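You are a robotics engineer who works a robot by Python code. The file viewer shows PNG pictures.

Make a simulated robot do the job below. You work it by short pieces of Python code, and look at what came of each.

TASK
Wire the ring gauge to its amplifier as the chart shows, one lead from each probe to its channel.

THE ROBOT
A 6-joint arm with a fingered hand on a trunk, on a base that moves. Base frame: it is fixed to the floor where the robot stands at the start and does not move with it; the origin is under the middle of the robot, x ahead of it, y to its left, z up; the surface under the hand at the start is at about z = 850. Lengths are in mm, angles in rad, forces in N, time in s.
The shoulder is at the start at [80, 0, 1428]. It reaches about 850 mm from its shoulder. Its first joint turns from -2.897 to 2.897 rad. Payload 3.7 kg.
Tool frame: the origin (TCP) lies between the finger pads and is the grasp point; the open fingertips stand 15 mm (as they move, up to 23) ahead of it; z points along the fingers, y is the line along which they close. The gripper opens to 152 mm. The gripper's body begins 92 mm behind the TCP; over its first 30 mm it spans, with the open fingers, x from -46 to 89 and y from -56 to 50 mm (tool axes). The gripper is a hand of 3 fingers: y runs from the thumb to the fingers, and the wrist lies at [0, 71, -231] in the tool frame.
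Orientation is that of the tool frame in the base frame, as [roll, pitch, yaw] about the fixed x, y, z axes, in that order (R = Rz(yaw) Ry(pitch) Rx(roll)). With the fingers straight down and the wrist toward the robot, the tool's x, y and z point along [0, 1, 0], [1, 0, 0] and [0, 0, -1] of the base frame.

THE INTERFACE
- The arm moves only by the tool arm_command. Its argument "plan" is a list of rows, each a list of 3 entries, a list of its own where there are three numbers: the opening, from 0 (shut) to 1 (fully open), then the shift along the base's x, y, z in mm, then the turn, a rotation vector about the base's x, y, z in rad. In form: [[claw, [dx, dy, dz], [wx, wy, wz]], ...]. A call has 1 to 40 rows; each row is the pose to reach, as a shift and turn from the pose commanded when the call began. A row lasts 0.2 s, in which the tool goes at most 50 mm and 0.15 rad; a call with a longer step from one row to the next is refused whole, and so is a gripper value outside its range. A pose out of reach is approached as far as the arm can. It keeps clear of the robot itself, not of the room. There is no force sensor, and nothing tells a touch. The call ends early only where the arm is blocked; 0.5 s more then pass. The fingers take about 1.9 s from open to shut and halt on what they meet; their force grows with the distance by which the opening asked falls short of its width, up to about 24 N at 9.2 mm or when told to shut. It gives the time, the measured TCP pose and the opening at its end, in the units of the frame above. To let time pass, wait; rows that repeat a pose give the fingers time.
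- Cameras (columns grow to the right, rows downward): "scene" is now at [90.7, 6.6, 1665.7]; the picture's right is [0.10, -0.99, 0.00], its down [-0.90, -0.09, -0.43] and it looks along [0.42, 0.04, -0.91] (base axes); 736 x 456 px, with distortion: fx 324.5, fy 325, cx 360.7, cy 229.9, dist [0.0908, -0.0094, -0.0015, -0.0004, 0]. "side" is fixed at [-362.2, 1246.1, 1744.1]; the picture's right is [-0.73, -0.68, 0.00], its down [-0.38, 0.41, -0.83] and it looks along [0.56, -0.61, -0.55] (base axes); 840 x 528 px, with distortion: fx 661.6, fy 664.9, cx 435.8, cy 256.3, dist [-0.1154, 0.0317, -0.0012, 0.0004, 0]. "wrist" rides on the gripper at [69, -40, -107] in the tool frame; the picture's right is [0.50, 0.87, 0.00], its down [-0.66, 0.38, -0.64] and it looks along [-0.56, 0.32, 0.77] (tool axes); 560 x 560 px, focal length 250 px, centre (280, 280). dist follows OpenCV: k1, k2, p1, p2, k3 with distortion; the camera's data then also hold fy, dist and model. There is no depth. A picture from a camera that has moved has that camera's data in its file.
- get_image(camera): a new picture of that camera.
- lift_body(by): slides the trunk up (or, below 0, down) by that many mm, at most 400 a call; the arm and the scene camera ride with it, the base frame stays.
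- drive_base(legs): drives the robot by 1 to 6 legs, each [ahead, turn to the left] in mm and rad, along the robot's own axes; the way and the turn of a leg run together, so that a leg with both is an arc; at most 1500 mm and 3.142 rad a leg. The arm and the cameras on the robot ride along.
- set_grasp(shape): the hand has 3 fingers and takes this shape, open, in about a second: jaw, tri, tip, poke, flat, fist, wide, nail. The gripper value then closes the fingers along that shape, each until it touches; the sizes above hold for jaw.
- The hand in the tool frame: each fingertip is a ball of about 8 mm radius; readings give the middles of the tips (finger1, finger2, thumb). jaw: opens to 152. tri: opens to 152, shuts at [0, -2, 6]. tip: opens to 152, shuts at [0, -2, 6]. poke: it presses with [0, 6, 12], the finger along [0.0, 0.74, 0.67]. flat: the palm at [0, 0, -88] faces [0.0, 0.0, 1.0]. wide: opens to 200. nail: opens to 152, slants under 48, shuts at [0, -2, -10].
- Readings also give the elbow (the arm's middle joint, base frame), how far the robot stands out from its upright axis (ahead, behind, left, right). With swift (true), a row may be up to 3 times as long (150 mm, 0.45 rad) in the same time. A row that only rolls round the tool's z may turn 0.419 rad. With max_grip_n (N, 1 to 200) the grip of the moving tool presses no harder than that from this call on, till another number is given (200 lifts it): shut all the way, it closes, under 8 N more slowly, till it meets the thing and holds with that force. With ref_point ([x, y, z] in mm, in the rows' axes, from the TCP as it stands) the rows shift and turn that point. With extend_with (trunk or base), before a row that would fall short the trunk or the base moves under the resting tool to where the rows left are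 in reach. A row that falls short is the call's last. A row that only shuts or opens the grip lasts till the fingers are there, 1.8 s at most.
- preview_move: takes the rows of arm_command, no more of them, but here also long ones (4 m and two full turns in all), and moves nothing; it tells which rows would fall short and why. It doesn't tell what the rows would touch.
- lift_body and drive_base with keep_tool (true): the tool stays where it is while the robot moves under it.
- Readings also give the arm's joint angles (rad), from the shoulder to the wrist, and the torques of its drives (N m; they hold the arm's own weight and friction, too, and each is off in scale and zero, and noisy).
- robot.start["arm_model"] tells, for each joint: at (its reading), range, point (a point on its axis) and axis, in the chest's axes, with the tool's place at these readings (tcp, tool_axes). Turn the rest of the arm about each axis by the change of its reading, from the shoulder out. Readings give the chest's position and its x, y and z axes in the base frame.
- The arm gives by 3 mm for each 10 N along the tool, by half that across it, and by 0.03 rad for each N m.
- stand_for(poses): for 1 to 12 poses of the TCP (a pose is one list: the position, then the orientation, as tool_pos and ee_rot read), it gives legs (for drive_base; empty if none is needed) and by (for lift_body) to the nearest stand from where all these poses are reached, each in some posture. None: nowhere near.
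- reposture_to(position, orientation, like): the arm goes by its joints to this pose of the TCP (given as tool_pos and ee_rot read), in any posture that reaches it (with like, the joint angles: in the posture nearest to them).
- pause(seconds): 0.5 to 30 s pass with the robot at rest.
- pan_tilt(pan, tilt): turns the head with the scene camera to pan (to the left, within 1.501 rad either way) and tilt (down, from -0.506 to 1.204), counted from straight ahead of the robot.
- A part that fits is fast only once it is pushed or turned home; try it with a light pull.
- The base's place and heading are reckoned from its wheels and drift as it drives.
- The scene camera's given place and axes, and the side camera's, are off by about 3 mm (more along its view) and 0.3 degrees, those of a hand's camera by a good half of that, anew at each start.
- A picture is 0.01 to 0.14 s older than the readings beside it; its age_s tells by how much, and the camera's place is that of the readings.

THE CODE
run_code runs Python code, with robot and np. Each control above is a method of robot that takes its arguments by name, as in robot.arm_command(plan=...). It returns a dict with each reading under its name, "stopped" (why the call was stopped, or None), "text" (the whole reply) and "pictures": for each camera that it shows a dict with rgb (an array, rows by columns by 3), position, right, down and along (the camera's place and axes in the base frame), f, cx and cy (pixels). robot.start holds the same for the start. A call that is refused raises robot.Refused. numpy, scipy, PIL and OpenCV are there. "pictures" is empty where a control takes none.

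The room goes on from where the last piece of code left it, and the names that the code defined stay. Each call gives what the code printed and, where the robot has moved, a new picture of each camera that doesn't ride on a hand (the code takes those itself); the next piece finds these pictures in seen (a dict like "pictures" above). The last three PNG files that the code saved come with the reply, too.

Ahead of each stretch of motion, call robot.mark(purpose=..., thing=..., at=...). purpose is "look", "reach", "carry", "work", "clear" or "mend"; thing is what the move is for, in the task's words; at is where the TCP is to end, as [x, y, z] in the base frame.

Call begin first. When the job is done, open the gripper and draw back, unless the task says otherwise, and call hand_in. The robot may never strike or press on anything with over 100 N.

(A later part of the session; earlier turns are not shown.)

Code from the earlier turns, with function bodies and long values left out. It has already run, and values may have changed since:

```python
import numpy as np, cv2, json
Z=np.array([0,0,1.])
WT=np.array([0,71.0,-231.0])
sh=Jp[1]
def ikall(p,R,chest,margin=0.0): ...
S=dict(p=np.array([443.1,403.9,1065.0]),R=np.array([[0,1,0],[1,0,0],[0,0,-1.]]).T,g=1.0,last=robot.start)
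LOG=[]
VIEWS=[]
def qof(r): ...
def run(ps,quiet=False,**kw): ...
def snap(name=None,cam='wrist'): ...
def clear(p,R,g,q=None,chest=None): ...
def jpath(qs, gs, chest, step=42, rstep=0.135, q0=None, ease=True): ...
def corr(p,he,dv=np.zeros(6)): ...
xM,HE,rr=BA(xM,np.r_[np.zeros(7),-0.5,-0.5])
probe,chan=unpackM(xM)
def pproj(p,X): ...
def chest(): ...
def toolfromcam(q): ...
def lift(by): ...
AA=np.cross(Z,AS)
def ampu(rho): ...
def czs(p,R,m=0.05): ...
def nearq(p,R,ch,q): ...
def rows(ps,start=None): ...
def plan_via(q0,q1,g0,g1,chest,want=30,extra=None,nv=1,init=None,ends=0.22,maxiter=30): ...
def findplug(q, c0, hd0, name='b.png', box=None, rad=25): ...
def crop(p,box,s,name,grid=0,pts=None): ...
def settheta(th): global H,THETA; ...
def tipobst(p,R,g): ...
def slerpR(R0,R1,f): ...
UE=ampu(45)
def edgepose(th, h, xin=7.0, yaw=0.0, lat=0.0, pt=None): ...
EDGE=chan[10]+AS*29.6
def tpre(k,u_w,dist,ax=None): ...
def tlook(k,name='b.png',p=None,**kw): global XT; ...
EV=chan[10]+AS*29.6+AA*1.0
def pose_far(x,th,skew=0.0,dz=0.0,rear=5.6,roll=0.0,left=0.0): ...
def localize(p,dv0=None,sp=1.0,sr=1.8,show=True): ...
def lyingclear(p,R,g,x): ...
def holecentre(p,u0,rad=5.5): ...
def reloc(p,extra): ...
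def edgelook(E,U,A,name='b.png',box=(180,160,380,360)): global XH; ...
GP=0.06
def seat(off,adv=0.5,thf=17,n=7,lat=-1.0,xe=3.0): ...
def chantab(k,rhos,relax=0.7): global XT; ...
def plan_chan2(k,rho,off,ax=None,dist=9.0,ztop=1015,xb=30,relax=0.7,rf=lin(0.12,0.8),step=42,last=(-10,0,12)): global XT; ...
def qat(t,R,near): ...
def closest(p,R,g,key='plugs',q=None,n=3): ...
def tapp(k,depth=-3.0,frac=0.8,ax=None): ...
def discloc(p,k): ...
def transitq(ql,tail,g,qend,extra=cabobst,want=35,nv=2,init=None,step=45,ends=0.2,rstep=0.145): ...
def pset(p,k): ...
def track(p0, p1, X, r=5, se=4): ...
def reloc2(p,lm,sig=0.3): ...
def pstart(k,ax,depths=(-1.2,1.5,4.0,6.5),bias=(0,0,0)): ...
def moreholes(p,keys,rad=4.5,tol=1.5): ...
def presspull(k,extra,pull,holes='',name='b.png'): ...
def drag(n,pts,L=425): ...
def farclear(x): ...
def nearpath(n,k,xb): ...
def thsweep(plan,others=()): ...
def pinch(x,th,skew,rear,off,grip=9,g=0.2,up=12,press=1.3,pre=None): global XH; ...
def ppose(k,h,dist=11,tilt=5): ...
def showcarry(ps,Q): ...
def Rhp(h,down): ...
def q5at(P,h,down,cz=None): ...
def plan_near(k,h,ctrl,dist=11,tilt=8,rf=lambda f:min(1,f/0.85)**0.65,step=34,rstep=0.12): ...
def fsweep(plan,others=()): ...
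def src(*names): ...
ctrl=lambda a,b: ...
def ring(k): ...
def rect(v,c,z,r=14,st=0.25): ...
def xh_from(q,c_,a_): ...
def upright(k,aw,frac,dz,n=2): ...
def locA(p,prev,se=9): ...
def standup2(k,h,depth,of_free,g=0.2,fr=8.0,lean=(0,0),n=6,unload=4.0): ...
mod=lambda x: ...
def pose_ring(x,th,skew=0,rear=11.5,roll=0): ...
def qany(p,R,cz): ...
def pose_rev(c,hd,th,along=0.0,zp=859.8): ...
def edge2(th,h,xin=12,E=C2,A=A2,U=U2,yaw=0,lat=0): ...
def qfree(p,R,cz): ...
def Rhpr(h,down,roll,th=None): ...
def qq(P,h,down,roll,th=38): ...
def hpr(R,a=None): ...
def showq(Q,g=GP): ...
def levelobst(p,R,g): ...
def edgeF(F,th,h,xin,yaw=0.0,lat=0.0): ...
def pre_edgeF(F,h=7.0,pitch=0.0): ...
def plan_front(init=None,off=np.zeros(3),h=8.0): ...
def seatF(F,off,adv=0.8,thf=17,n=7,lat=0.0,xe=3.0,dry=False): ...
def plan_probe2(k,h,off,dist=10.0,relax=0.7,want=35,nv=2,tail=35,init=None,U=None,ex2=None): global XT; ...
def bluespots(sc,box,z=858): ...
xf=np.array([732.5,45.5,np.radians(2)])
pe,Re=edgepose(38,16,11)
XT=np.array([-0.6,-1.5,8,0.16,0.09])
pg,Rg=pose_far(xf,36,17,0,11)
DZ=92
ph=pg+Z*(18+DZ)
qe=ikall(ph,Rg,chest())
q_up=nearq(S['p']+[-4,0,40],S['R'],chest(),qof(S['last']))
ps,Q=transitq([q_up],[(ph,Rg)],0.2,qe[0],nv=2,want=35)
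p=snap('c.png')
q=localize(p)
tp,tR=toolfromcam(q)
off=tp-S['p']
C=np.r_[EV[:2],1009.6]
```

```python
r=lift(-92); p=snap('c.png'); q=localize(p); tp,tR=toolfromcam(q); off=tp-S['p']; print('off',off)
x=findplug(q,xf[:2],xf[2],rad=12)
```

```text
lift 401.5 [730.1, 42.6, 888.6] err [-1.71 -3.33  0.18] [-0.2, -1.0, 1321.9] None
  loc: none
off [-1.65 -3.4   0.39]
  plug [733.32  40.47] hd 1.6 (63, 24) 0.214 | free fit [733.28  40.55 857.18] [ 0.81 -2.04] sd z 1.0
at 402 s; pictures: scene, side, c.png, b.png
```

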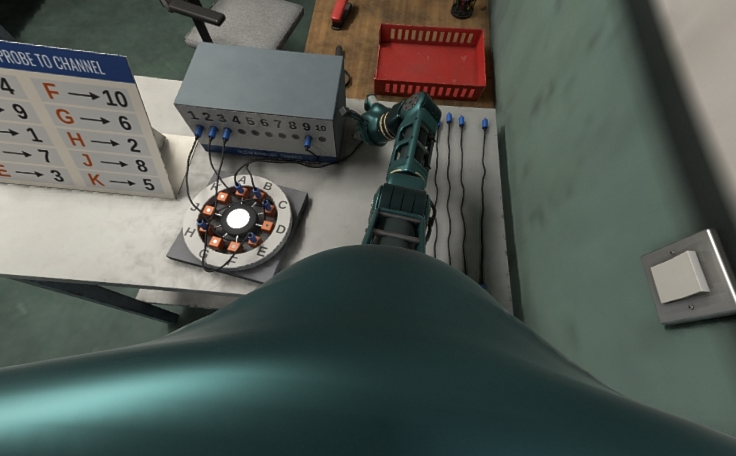

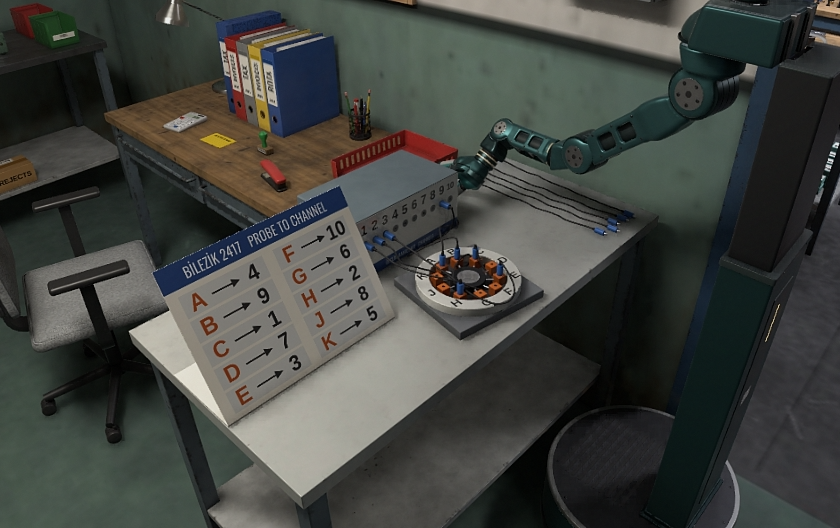

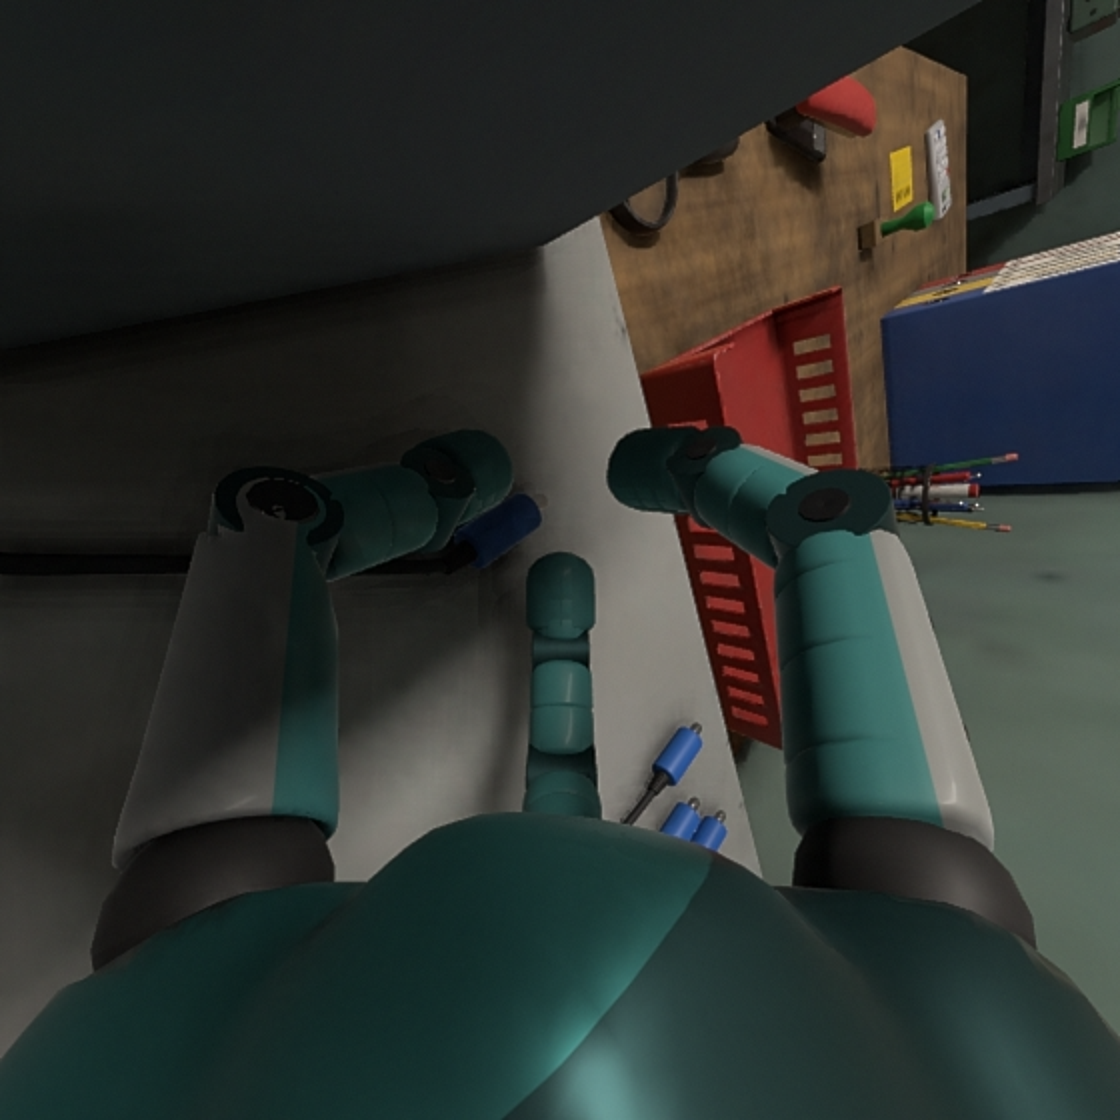

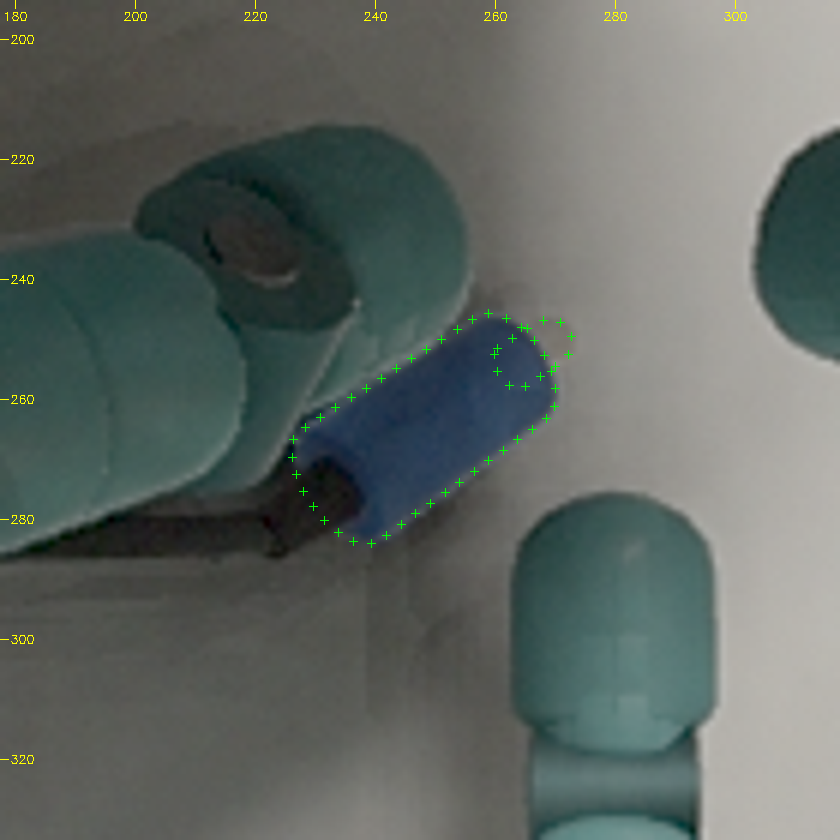

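```python
off=np.array([-1.6,-3.3,0.3])
x_new=np.array([x[0]+0.3,x[1]-14,x[2]])
pa,Ra=pose_far(x,36,14,0,10.5); pb,Rb=pose_far(x_new,36,6,0,10.5)
print(clear(pa,Ra,0.2)['amp'],clear(pb,Rb,0.2)['amp'],lyingclear(pa,Ra,0.2,x),ikall(pa,Ra,chest()))
pre=lambda pc,Rg:[(pa-off+Z*9,Ra,0.2),(pa-off+Z*1.8,Ra,0.2),(0.5*(pa+pb)-off+Z*1.5,slerpR(Ra,Rb,0.5),0.2),(pc+Z*1.0,Rg,0.19)]
pinch(x_new,36,6,10.5,off,grip=8,press=1.8,up=10,pre=pre)
```

```text
4.850660315134675 7.852538287795689 3.8195564024250466 [array([ 0.12,  0.74,  0.74,  0.78, -1.32,  0.22])]
t 404.3 tcp [733.7  28.1 877.8] err [-0.4  -1.8  -0.52] rot mrad [0.29 0.83 2.28] gap 20.1 q [ 0.11  0.67  0.91  0.74 -1.29  0.4 ] chest 1321.9 stopped None
[[11.8, 6.8, 4.1], [-13.0, 7.9, 4.0], [0.1, -16.4, 4.9]]
  plug [ 4.2  -0.12 -4.24] [-7.47  0.33] (56, 17) 0.14 | at tip plane: t -14.8 s 0.8 from rear 5.8 tilt to z 37.0
  along, up [4.2 4.3]
at 404 s; pictures: scene, side, c.png, b.png
```

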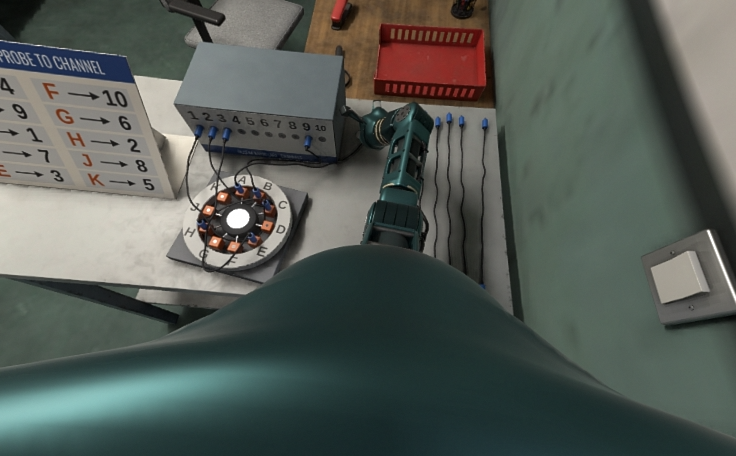

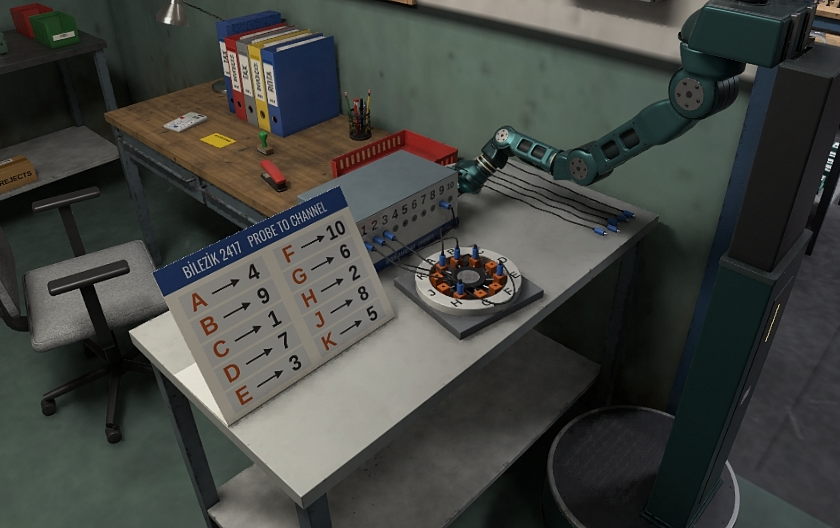

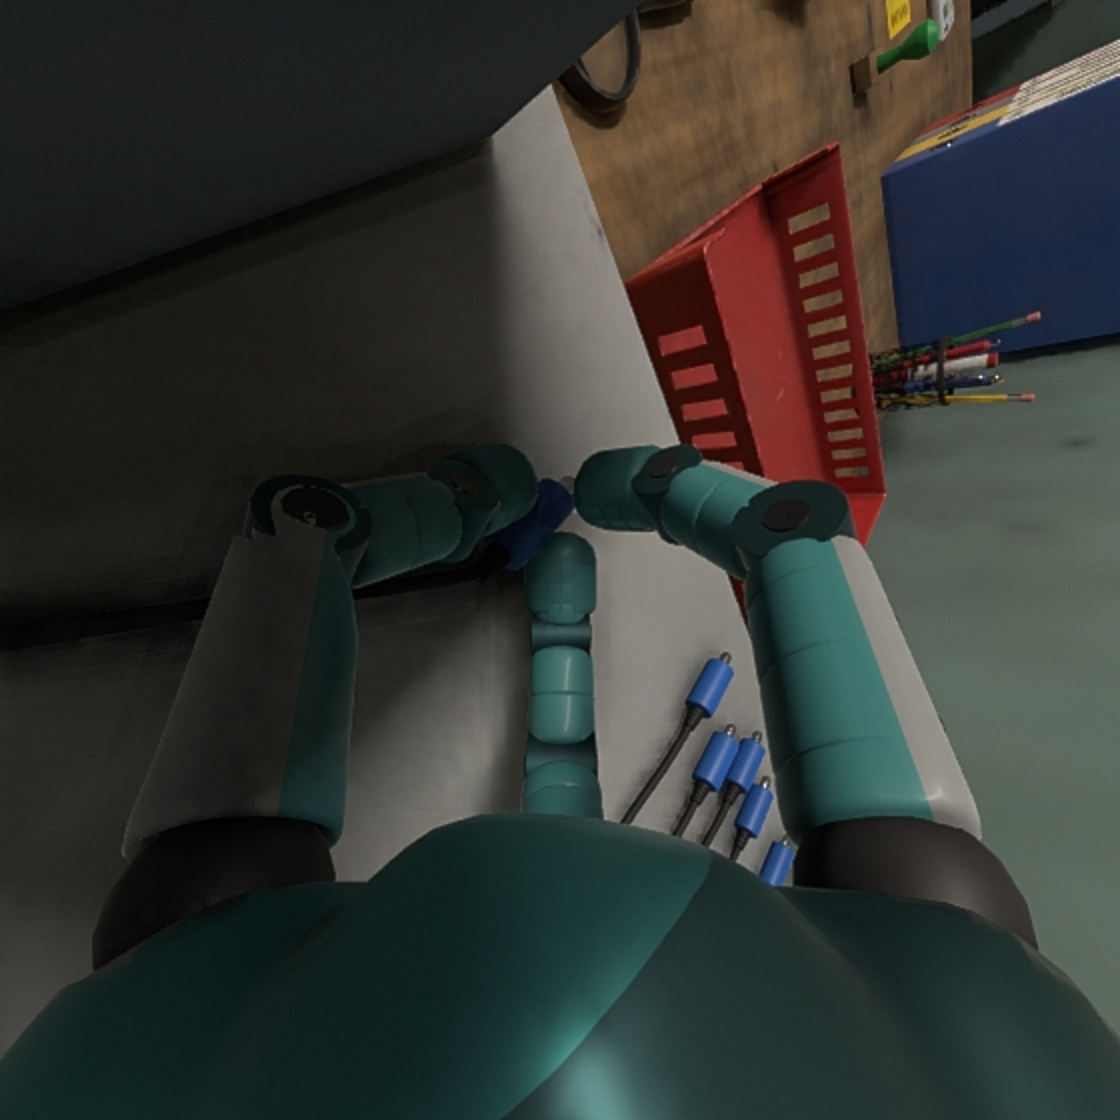

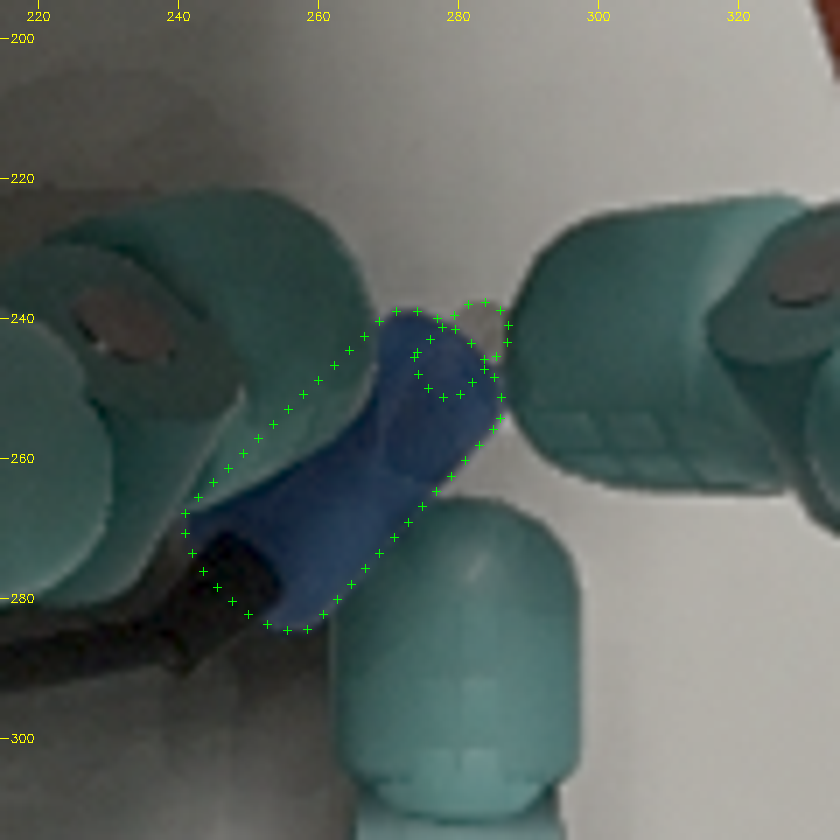

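```python
F1=dict(E=EDGE+np.cross(UE,AA)*-1.0,A=AA.copy(),U=UE.copy())
S['p']=S['p']+np.array([-0.8,-2.3,-0.2])
def plan_side(off=np.zeros(3),h=8.0,want=30,nv=2):
    pe,Re=pre_edgeF(F1,h,2); pe=pe-off; q0=qof(S['last']); ch=chest(); q1=nearq(pe,Re,ch,q0); qt=nearq(pe+F1['U']*18-AA*3,Re,ch,q1)
    v=plan_via(q0,qt,GP,GP,ch,want=want,nv=nv,extra=tipobst,ends=0.25,maxiter=40)
    ps,Q=jpath(list(v)+[qt,q1],[GP]*(nv+2),ch,step=28,rstep=0.125); ps[-1]=(pe,Re,GP); showq(Q); print('  ',robot.preview_move(plan=rows(ps))['text'].split('\n')[0]); return ps
ps=plan_side()
```

```text
[725  26 876] hd 7 down 0 roll -4 q5 -1.34 q3 0.97 {'table': 16, 'amp': 15}
   [713  26 898] hd 7 down 0 roll -10 q5 -1.42 q3 1.07 {'table': 35, 'amp': 31}
   [700  30 922] hd 6 down -1 roll -17 q5 -1.49 q3 1.19 {}
   [688  37 946] hd 6 down -2 roll -23 q5 -1.52 q3 1.29 {}
   [674  44 969] hd 6 down -3 roll -28 q5 -1.54 q3 1.39 {'amp': 37}
   [658  53 990] hd 6 down -3 roll -33 q5 -1.56 q3 1.48 {'amp': 34}
   [ 640   64 1009] hd 6 down -3 roll -37 q5 -1.57 q3 1.57 {'amp': 32}
   [ 622   76 1027] hd 7 down -3 roll -41 q5 -1.56 q3 1.67 {'amp': 31}
   [ 609   94 1031] hd 6 down -3 roll -44 q5 -1.53 q3 1.72 {'amp': 24}
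   [ 612  102 1022] hd 6 down -3 roll -44 q5 -1.50 q3 1.70 {'amp': 13}
   every row is in reach
at 404 s; pictures: scene, side
```

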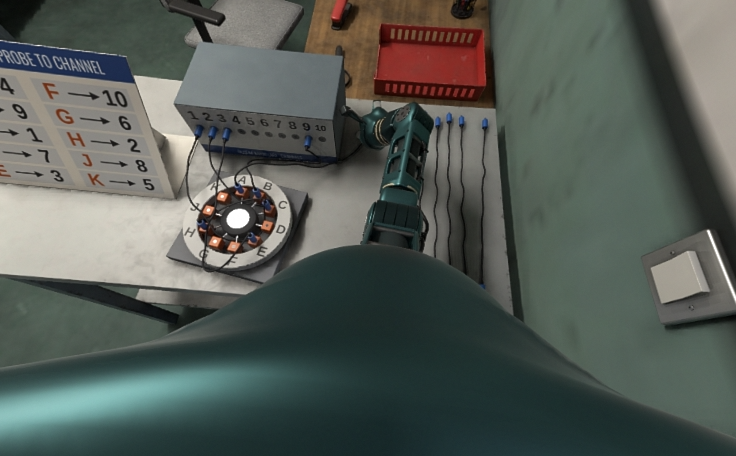

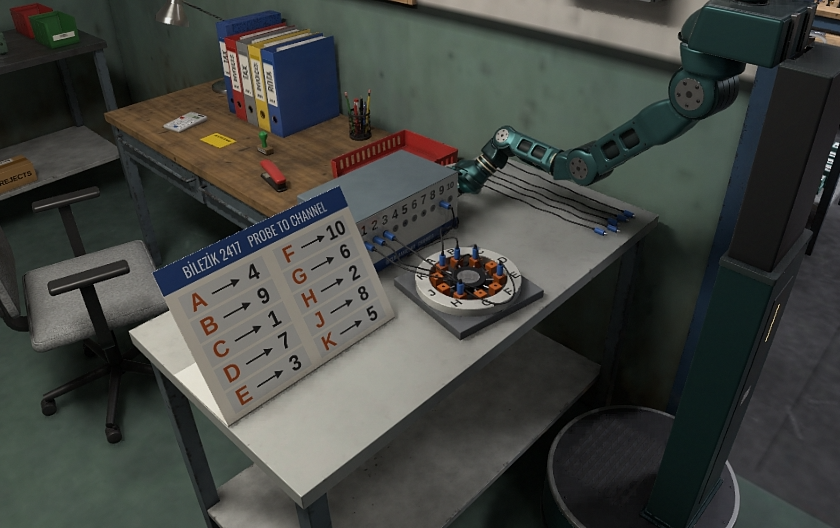

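```python
robot.mark(purpose='carry',thing='plug of lead A-4, to the amplifier edge for a three-finger grip',at=ps[-1][0].tolist())
r=run(ps); off=edgelook(EDGE,UE,AA,box=(150,150,400,400)); p=VIEWS[-1]; q=localize(p); print(toolfromcam(q)[0]-S['p'])
```

```text
t 406.9 tcp [ 612.9   93.6 1028.6] err [-1.02 -0.98 -1.42] rot mrad [-0.    4.48  4.32] gap 16.2 q [ 0.22  0.33  1.69  1.44 -1.51  0.95] chest 1321.9 stopped None
  plug [ 5.28  0.22 -4.68] [-3.16  0.77] (42, 38) 0.125 | at tip plane: t -15.4 s 0.7 from rear 4.4 tilt to z 36.9
[[8.3, 5.6, 4.7], [-12.1, 7.0, 4.0], [0.7, -16.3, 5.9]] [5.2 4.8]
plug centre rel edge: along 17.2 up 13.6 lat -1.9 axis up -1.8 lat 4.2 tcp-cmd [-0.2  -0.85 -1.68] reading-cmd [-1.02 -0.98 -1.42]
  loc: none
[-0.2  -0.85 -1.68]
at 407 s; pictures: scene, side, b.png, a.png
```

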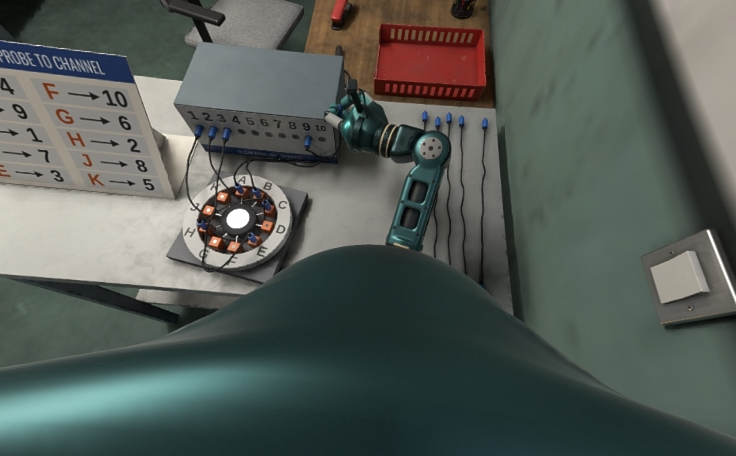

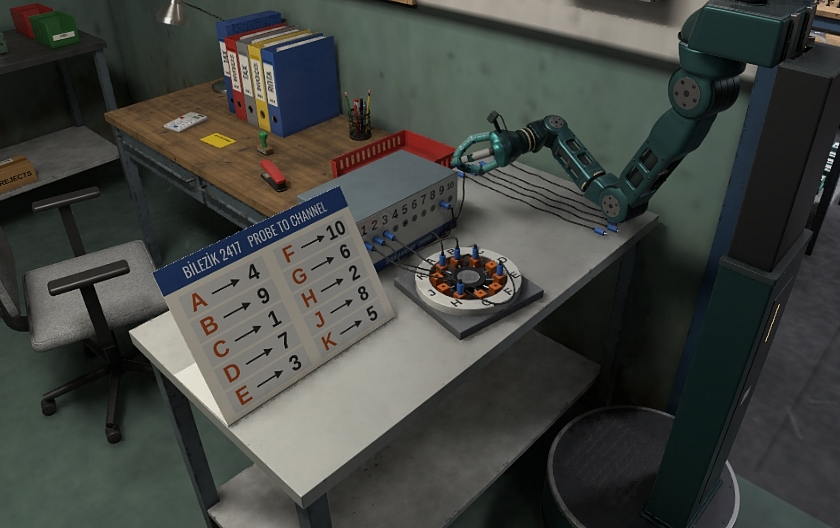

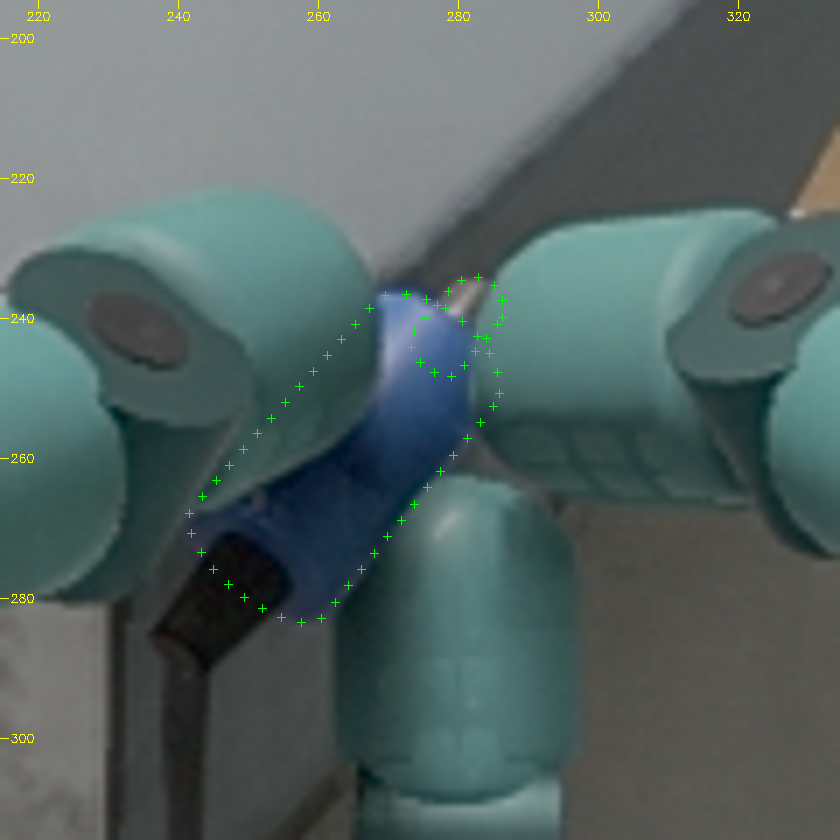

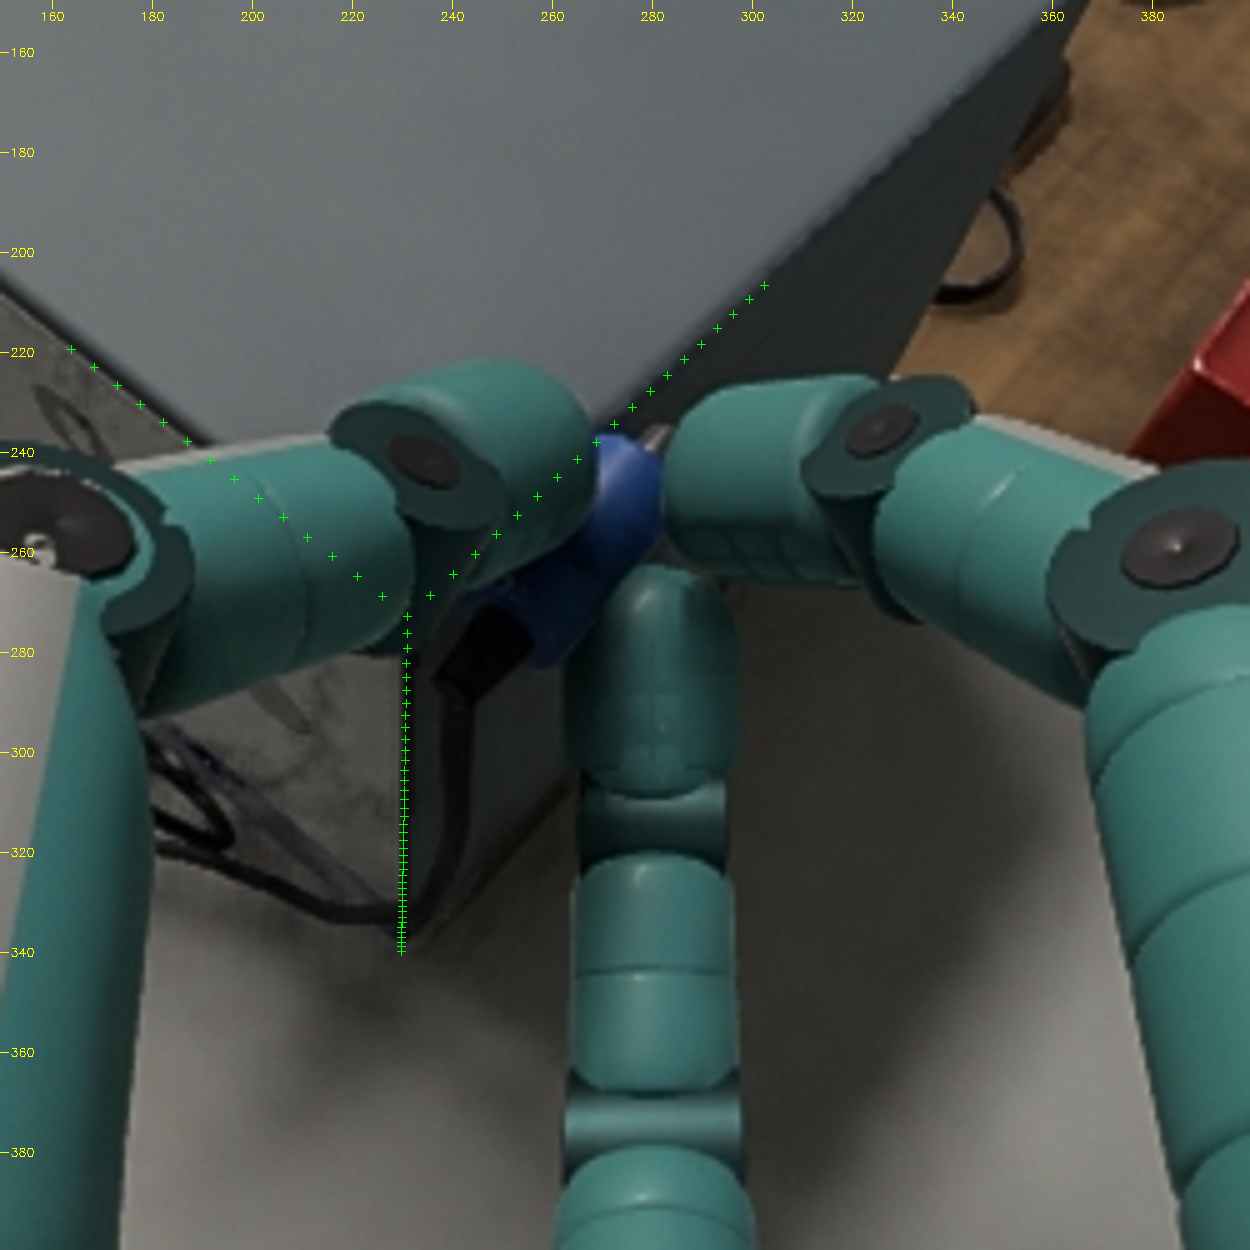

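```python
seat(off)
S['p']=S['p']+off
chantab(4,(-40,-30,-22,-12))
```

```text
amp [9, 7, 5, 4, 2, 0, -2] [ 608.91  109.13 1015.05]
t 408.0 tcp [ 611.1  100.2 1025.9] err [-0.82 -0.89  0.14] rot mrad [2.64 5.23 3.07] gap 15.8 q [ 0.17  0.26  1.78  1.38 -1.38  1.  ] chest 1321.9 stopped None
t 409.3 tcp [ 608.9  109.6 1019. ] err [-0.21 -0.38  2.27] rot mrad [-2.24 -2.51  2.44] gap 15.8 q [ 0.03  0.08  1.84  1.34 -0.96  0.76] chest 1322.4 stopped None
[[8.3, 5.6, 4.7], [-11.5, 6.2, 3.5], [0.4, -18.1, 7.5]]
  tripod centre [-1.96 -6.22] (tips [-1.77 -4.38] ) from rear 10.0 tilt to f1 19.9 side -4.1 tip [ 4.57 -0.33 28.68] [29, 15, 19] mad 0.12 score 53 rim res -0.08
  tripod centre [-2.03 -6.39] (tips [-1.77 -4.38] ) from rear 10.0 tilt to f1 19.5 side -4.0 tip [ 4.42 -0.63 28.79] [45, 22, 18] mad 0.13 score 73 rim res 0.02
  plug [13.6  3.4  7. ] tips [[14.7, 17.7, 2.1], [8.8, 2.0, -8.5], [11.5, -1.1, 18.6]] tcp-cmd [-2.37  1.18  1.44] [[8.3, 5.6, 4.7], [-11.5, 6.2, 3.5], [0.4, -18.1, 7.5]]
-40 [array([-0.9 ,  0.42,  1.42, -0.44, -1.28,  1.21])] (1050, 1470) {'amp': 1, 'gauge': 16, 'plugs': 9} {'plugs': 9}
-30 [array([-0.87,  0.37,  1.5 , -0.34, -1.18,  1.25])] (1030, 1470) {'amp': 1, 'gauge': 21, 'plugs': 9} {'plugs': 9}
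-22 [array([-0.84,  0.34,  1.54, -0.26, -1.09,  1.29])] (1000, 1470) {'amp': 1, 'gauge': 25, 'plugs': 6} {'plugs': 7}
-12 [array([-0.81,  0.29,  1.58, -0.16, -0.96,  1.33])] (1000, 1470) {'amp': 1, 'gauge': 30, 'plugs': 2} {'plugs': 3}
at 409 s; pictures: scene, side, b.png
```

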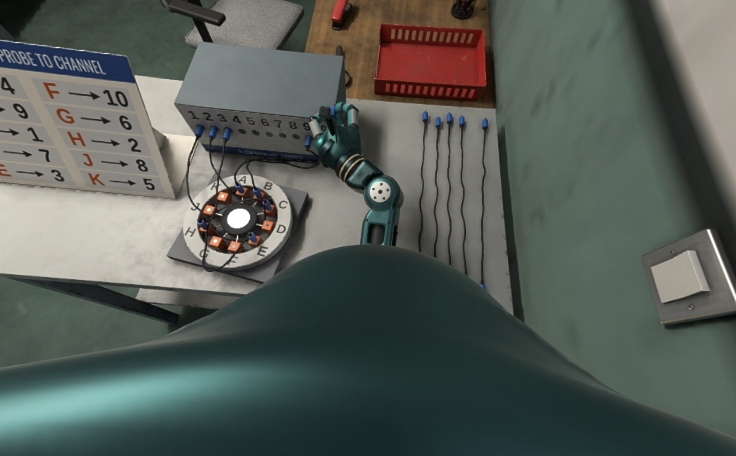

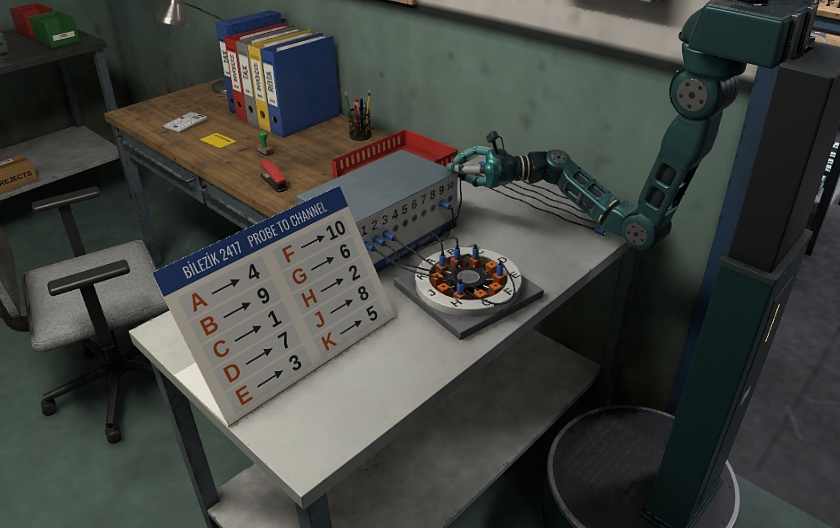

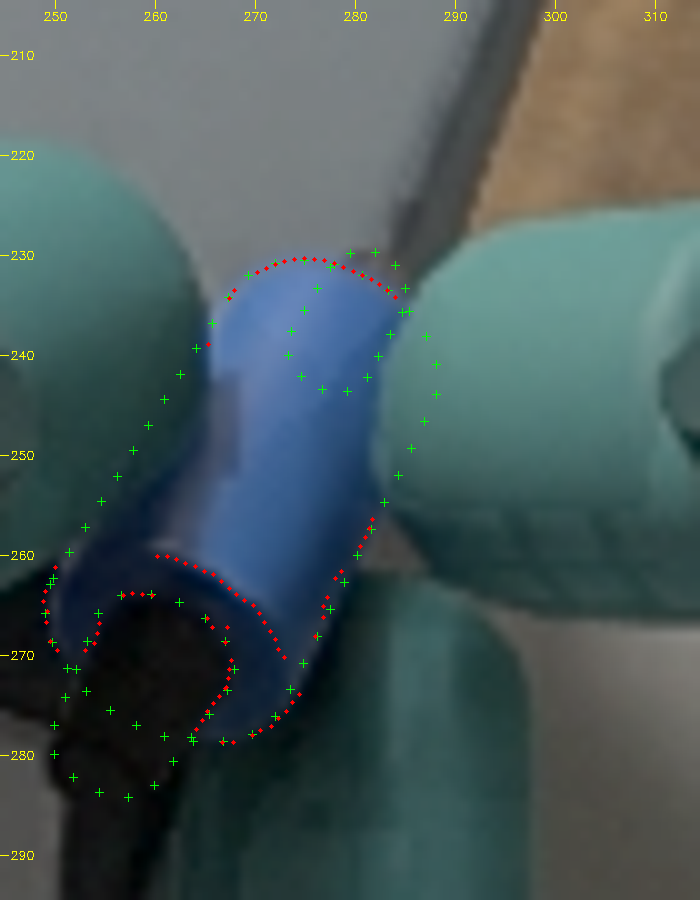

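```python
XT0=XT.copy(); XT=np.array([-1.2,-3.5,10.0,XT[3],XT[4]+0.04]); XT1=XT.copy()
ps=plan_chan2(4,-30,np.array([0,1.0,0.5]))
print(closest(ps[-1][0]+AA*19,ps[-1][1],0.07,q=np.array([-0.87,0.37,1.5,-0.34,-1.18,1.25]),n=6)); print(robot.preview_move(plan=rows(ps))['text'].split('\n')[0])
```

```text
rows 17 min clearance {'table': (55, 16), 'amp': (-2, 0), 'gauge': (12, 16), 'chart': (67, 16), 'plugs': (12, 16), 'tip': (6, 0)}
  path (608, 109, 1015) (608, 109, 1016) (583, 109, 1022) (545, 140, 1025) (535, 184, 1021) (535, 235, 1013) (540, 283, 999) (547, 317, 980) (560, 337, 947)
  q range [-0.87 -0.07  1.52 -0.31 -1.3   0.75] [ 0.04  0.37  2.18  1.35 -0.95  1.23]
   amp [-1, -1, -1, 2, 6, 29, 40, 47, 49, 49, 47, 43, 39, 36, 32, 26, 19]
   tip [6, 6, 6, 11, 11, 17, 27, 33, 35, 35, 34, 32, 29, 25, 22, 16, 9]
   plugs [72, 73, 73, 78, 77, 71, 66, 60, 56, 57, 65, 59, 44, 35, 28, 17, 11]
   chart [99, 99, 99, 99, 99, 99, 99, 99, 99, 99, 99, 99, 99, 99, 99, 80, 66]
   gauge [99, 99, 99, 99, 99, 99, 99, 99, 99, 99, 97, 87, 74, 60, 46, 26, 11]
   [ 1.35  1.35  1.35  1.34  1.32  1.22  1.03  0.83  0.62  0.42  0.25  0.1  -0.03 -0.14 -0.23 -0.3  -0.31] [-0.95 -0.95 -0.96 -0.97 -0.97 -0.95 -0.97 -0.99 -1.02 -1.06 -1.12 -1.18 -1.23 -1.27 -1.3  -1.27 -1.2 ]
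([(13, [564.0, 352.0, 926.0], 10.6), (12, [581.0, 344.0, 932.0], 10.7), (0, [588.0, 344.0, 959.0], 12.0), (18, [464.0, 344.0, 977.0], 14.6), (1, [576.0, 351.0, 973.0], 16.5), (14, [547.0, 358.0, 921.0], 17.6)], array([-0.82,  0.41,  1.46, -0.29, -1.17,  1.2 ]))
every row is in reach
at 409 s; pictures: scene, side
```

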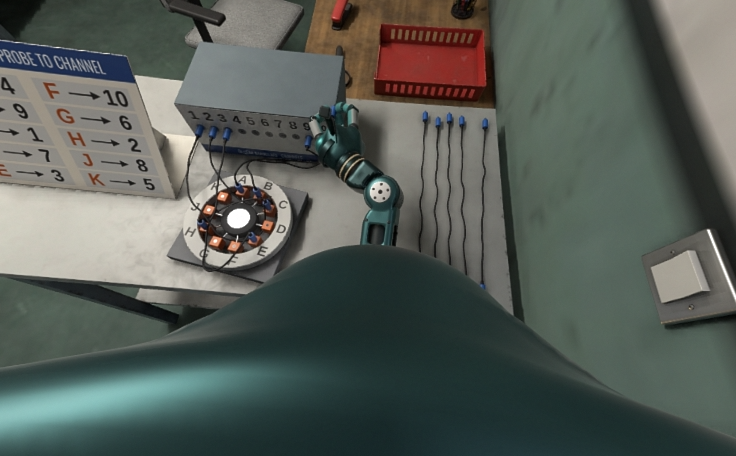

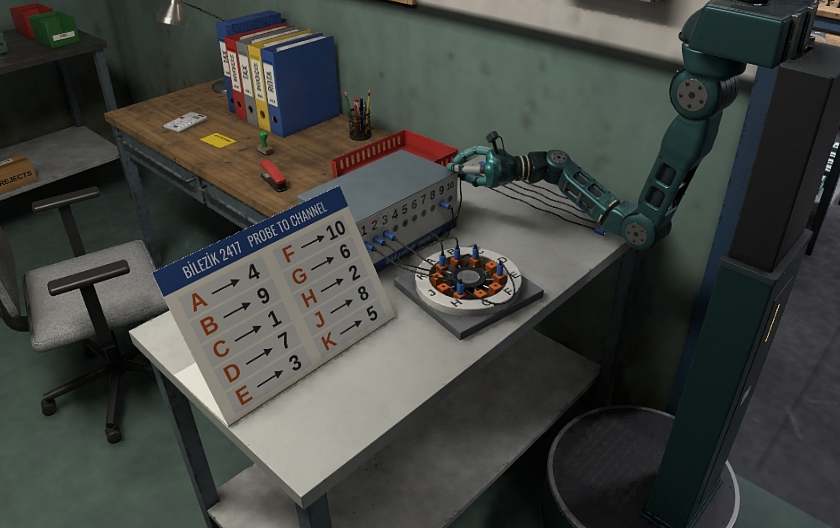

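```python
robot.mark(purpose='carry',thing='plug of lead A-4 to channel 4',at=ps[-1][0].tolist())
r=run(ps,max_grip_n=18); print(r['fingertips']); p=snap('c.png'); d,aw=tlook(4,p=p,multi=True)
```

```text
t 413.4 tcp [561.  338.1 948. ] err [0.44 1.49 1.46] rot mrad [ 2.79 -2.29  2.44] gap 15.1 q [-0.86  0.37  1.52 -0.3  -1.2   1.23] chest 1322.6 stopped None
[[5.7, 3.2, 2.0], [-10.3, 6.1, 3.8], [-0.1, -15.6, 6.1]]
  loc: none
  tripod centre [-3.21 -5.09] (tips [-3.14 -4.23] ) from rear 9.7 tilt to f1 21.1 side -3.8 tip [ 3.91  1.01 28.83] [31, 13, 15] mad 0.17 score 53 rim res 0.04
  tip-hole lateral [-0.    1.59 -1.49] depth -9.82 tilt 6.5 deg [0.99 0.06 0.1 ] | tcp-cmd [0.24 1.43 0.98]
at 413 s; pictures: scene, side, c.png, b.png
```

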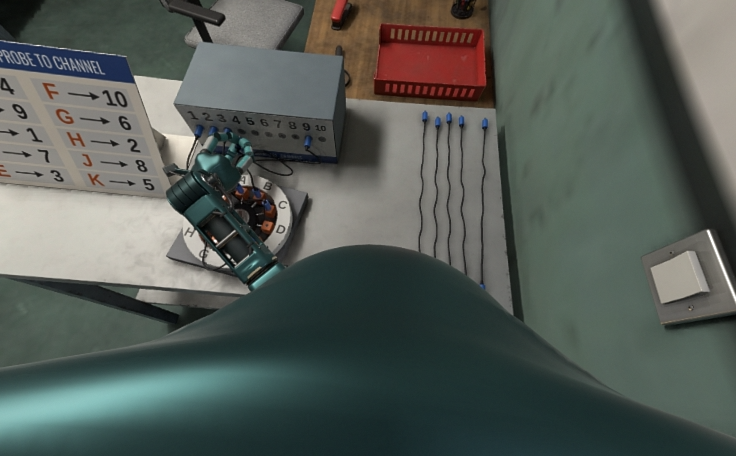

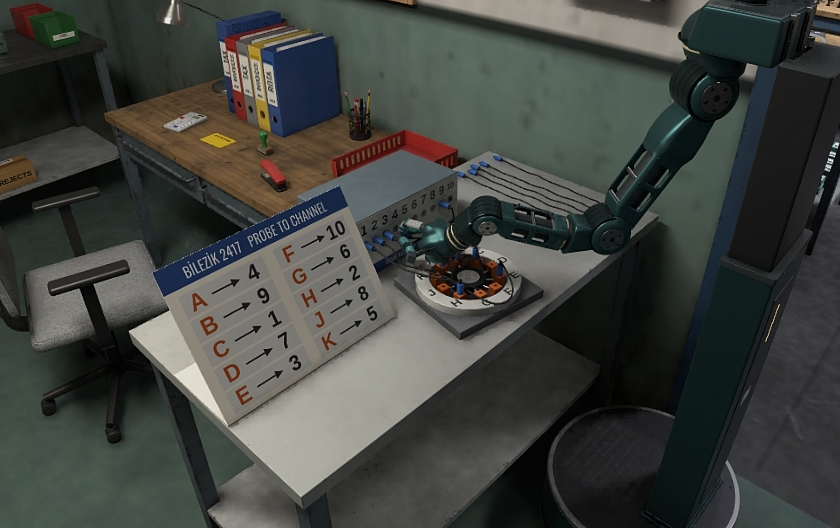

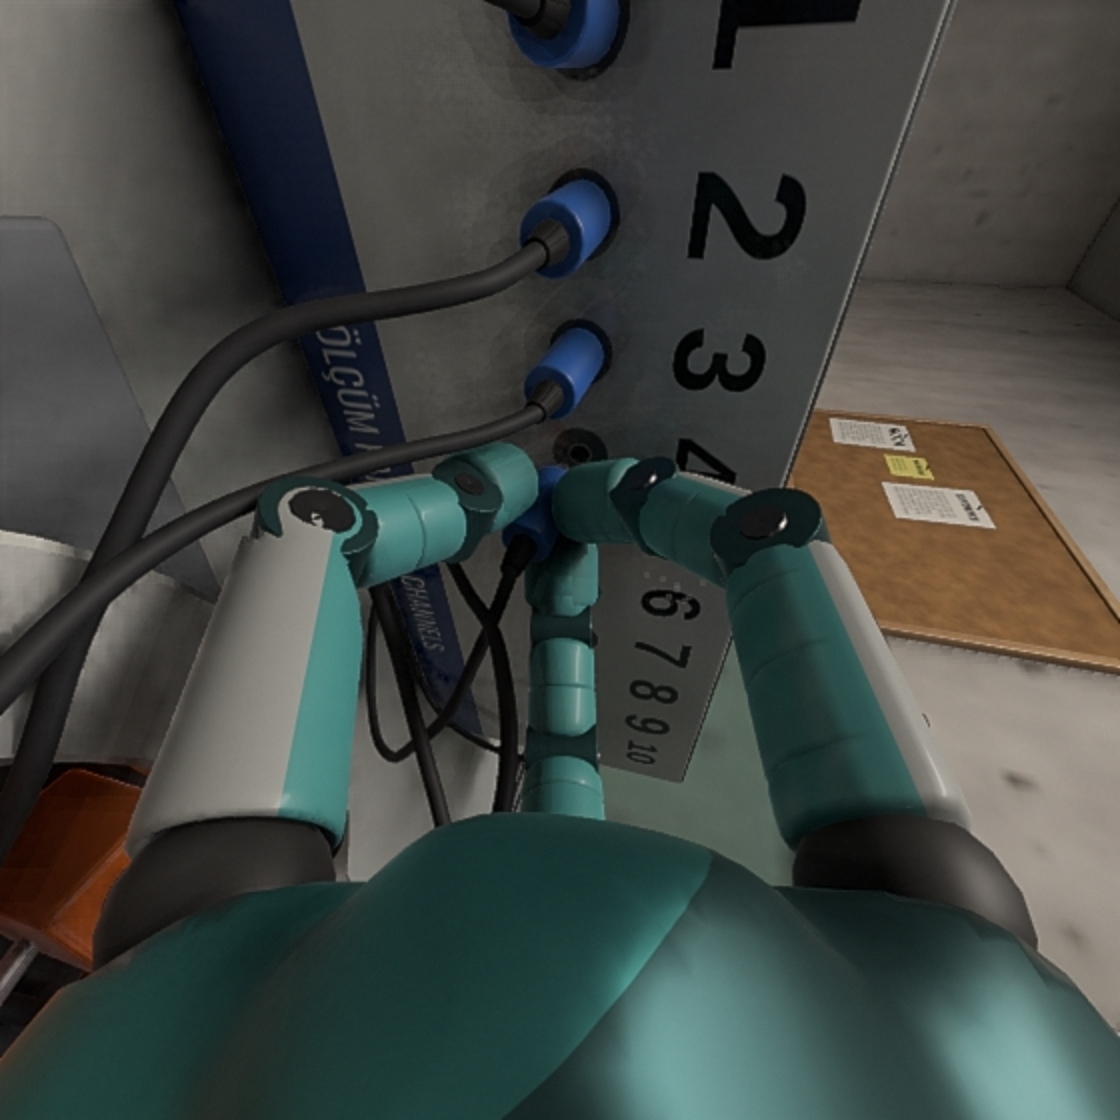

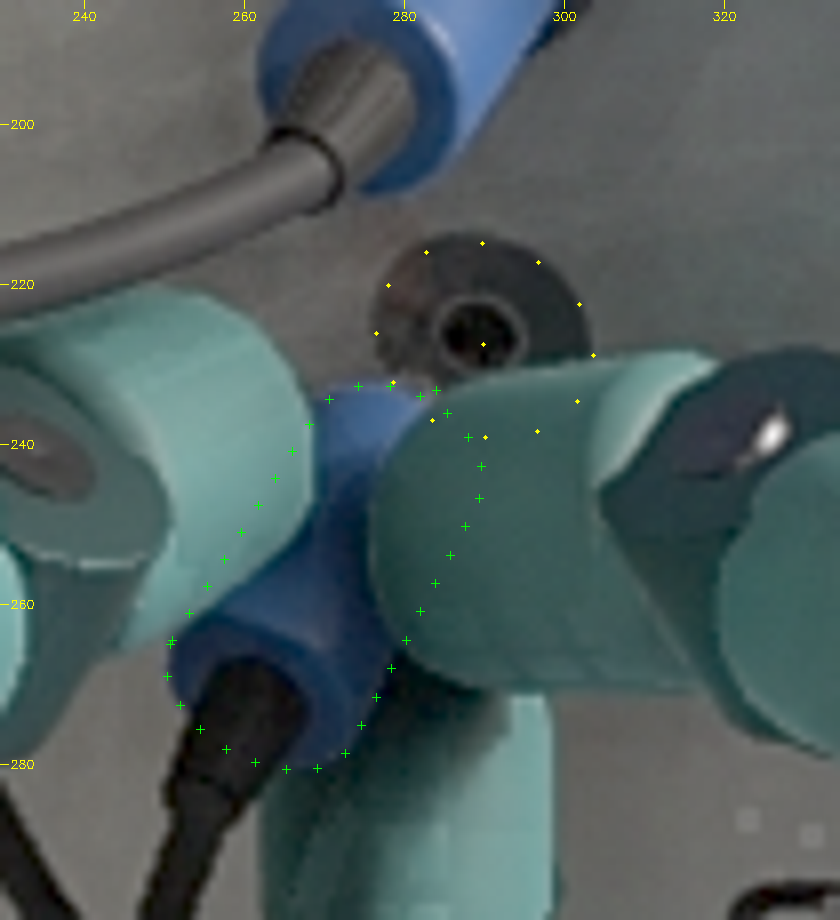

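```python
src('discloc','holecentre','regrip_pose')
p=VIEWS[-1]; q=corr(p,HE,p['dv']); u=holecentre(p,np.array([289.5,226.3]),rad=3.5); print(u,pproj(q,chan[4]))
```

```text
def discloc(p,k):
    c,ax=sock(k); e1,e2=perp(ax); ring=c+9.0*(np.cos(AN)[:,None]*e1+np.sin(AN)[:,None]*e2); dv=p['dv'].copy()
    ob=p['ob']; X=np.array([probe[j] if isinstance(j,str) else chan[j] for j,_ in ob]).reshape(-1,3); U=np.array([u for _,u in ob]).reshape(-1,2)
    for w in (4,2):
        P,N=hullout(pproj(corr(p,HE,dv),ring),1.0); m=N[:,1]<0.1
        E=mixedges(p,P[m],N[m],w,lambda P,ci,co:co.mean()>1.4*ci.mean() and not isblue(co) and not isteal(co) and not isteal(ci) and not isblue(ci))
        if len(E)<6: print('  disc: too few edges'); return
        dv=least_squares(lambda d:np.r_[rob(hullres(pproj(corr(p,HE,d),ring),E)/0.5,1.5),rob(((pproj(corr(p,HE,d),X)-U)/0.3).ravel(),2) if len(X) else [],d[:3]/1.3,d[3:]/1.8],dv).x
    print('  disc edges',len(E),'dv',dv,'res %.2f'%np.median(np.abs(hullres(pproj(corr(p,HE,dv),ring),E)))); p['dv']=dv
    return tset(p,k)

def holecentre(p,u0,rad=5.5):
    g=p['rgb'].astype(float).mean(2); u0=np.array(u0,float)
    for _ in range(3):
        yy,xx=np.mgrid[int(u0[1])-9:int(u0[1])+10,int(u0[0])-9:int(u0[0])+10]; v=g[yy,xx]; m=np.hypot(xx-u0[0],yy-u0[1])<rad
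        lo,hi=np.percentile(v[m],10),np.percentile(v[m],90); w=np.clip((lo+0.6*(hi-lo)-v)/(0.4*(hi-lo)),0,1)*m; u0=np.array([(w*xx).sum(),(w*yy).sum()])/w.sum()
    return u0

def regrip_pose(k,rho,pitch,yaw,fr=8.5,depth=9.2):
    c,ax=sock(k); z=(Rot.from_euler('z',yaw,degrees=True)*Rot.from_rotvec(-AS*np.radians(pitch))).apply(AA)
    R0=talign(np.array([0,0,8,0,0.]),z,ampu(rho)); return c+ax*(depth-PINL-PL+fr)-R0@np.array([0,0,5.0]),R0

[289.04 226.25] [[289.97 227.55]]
at 413 s; pictures: none, as the robot has not moved
```

```python
reloc(p,[(4,np.array([289.3,226.3]))]); discloc(p,4); d,aw=tapp(4,-3,0.7); p=VIEWS[-1]; print(S['last']['fingertips']); discloc(p,4)
```

```text
reloc [-0.27 -0.61  0.47 -0.19 -0.18 -0.35] 0.01817898328297929
  disc edges 43 dv [-0.29 -0.63  0.42 -0.11 -0.08 -0.21] res 0.10
  tip-hole lateral [-0.    0.93 -1.04] depth -10.12 tilt 6.5 deg [0.99 0.06 0.1 ] | tcp-cmd [-0.07  0.78  1.42]
t 414.1 tcp [567.7 337.6 951.6] err [-0.34  0.7   2.11] rot mrad [-5.5  -3.46 -2.51] gap 15.1 q [-0.85  0.43  1.48 -0.28 -1.29  1.25] chest 1321.9 stopped None
  loc: none
  tripod centre [-3.12 -5.14] (tips [-3.14 -4.23] ) from rear 9.8 tilt to f1 21.0 side -3.5 tip [ 4.01  0.77 28.78] [29, 17, 15] mad 0.14 score 55 rim res 0.06
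  tip-hole lateral [ 0.   -0.41  0.51] depth -2.68 tilt 1.8 deg [1.   0.02 0.03] | tcp-cmd [0.31 0.41 1.97]
[[5.7, 3.2, 2.0], [-10.3, 6.1, 3.8], [-0.1, -15.6, 6.1]]
  disc edges 41 dv [ 0.07 -1.05 -0.67  0.04  0.05 -0.28] res 0.12
  tip-hole lateral [ 0.   -1.49 -0.17] depth -2.64 tilt 1.8 deg [1.   0.02 0.03] | tcp-cmd [ 0.35 -0.66  1.3 ]
at 414 s; pictures: scene, side, b.png
```

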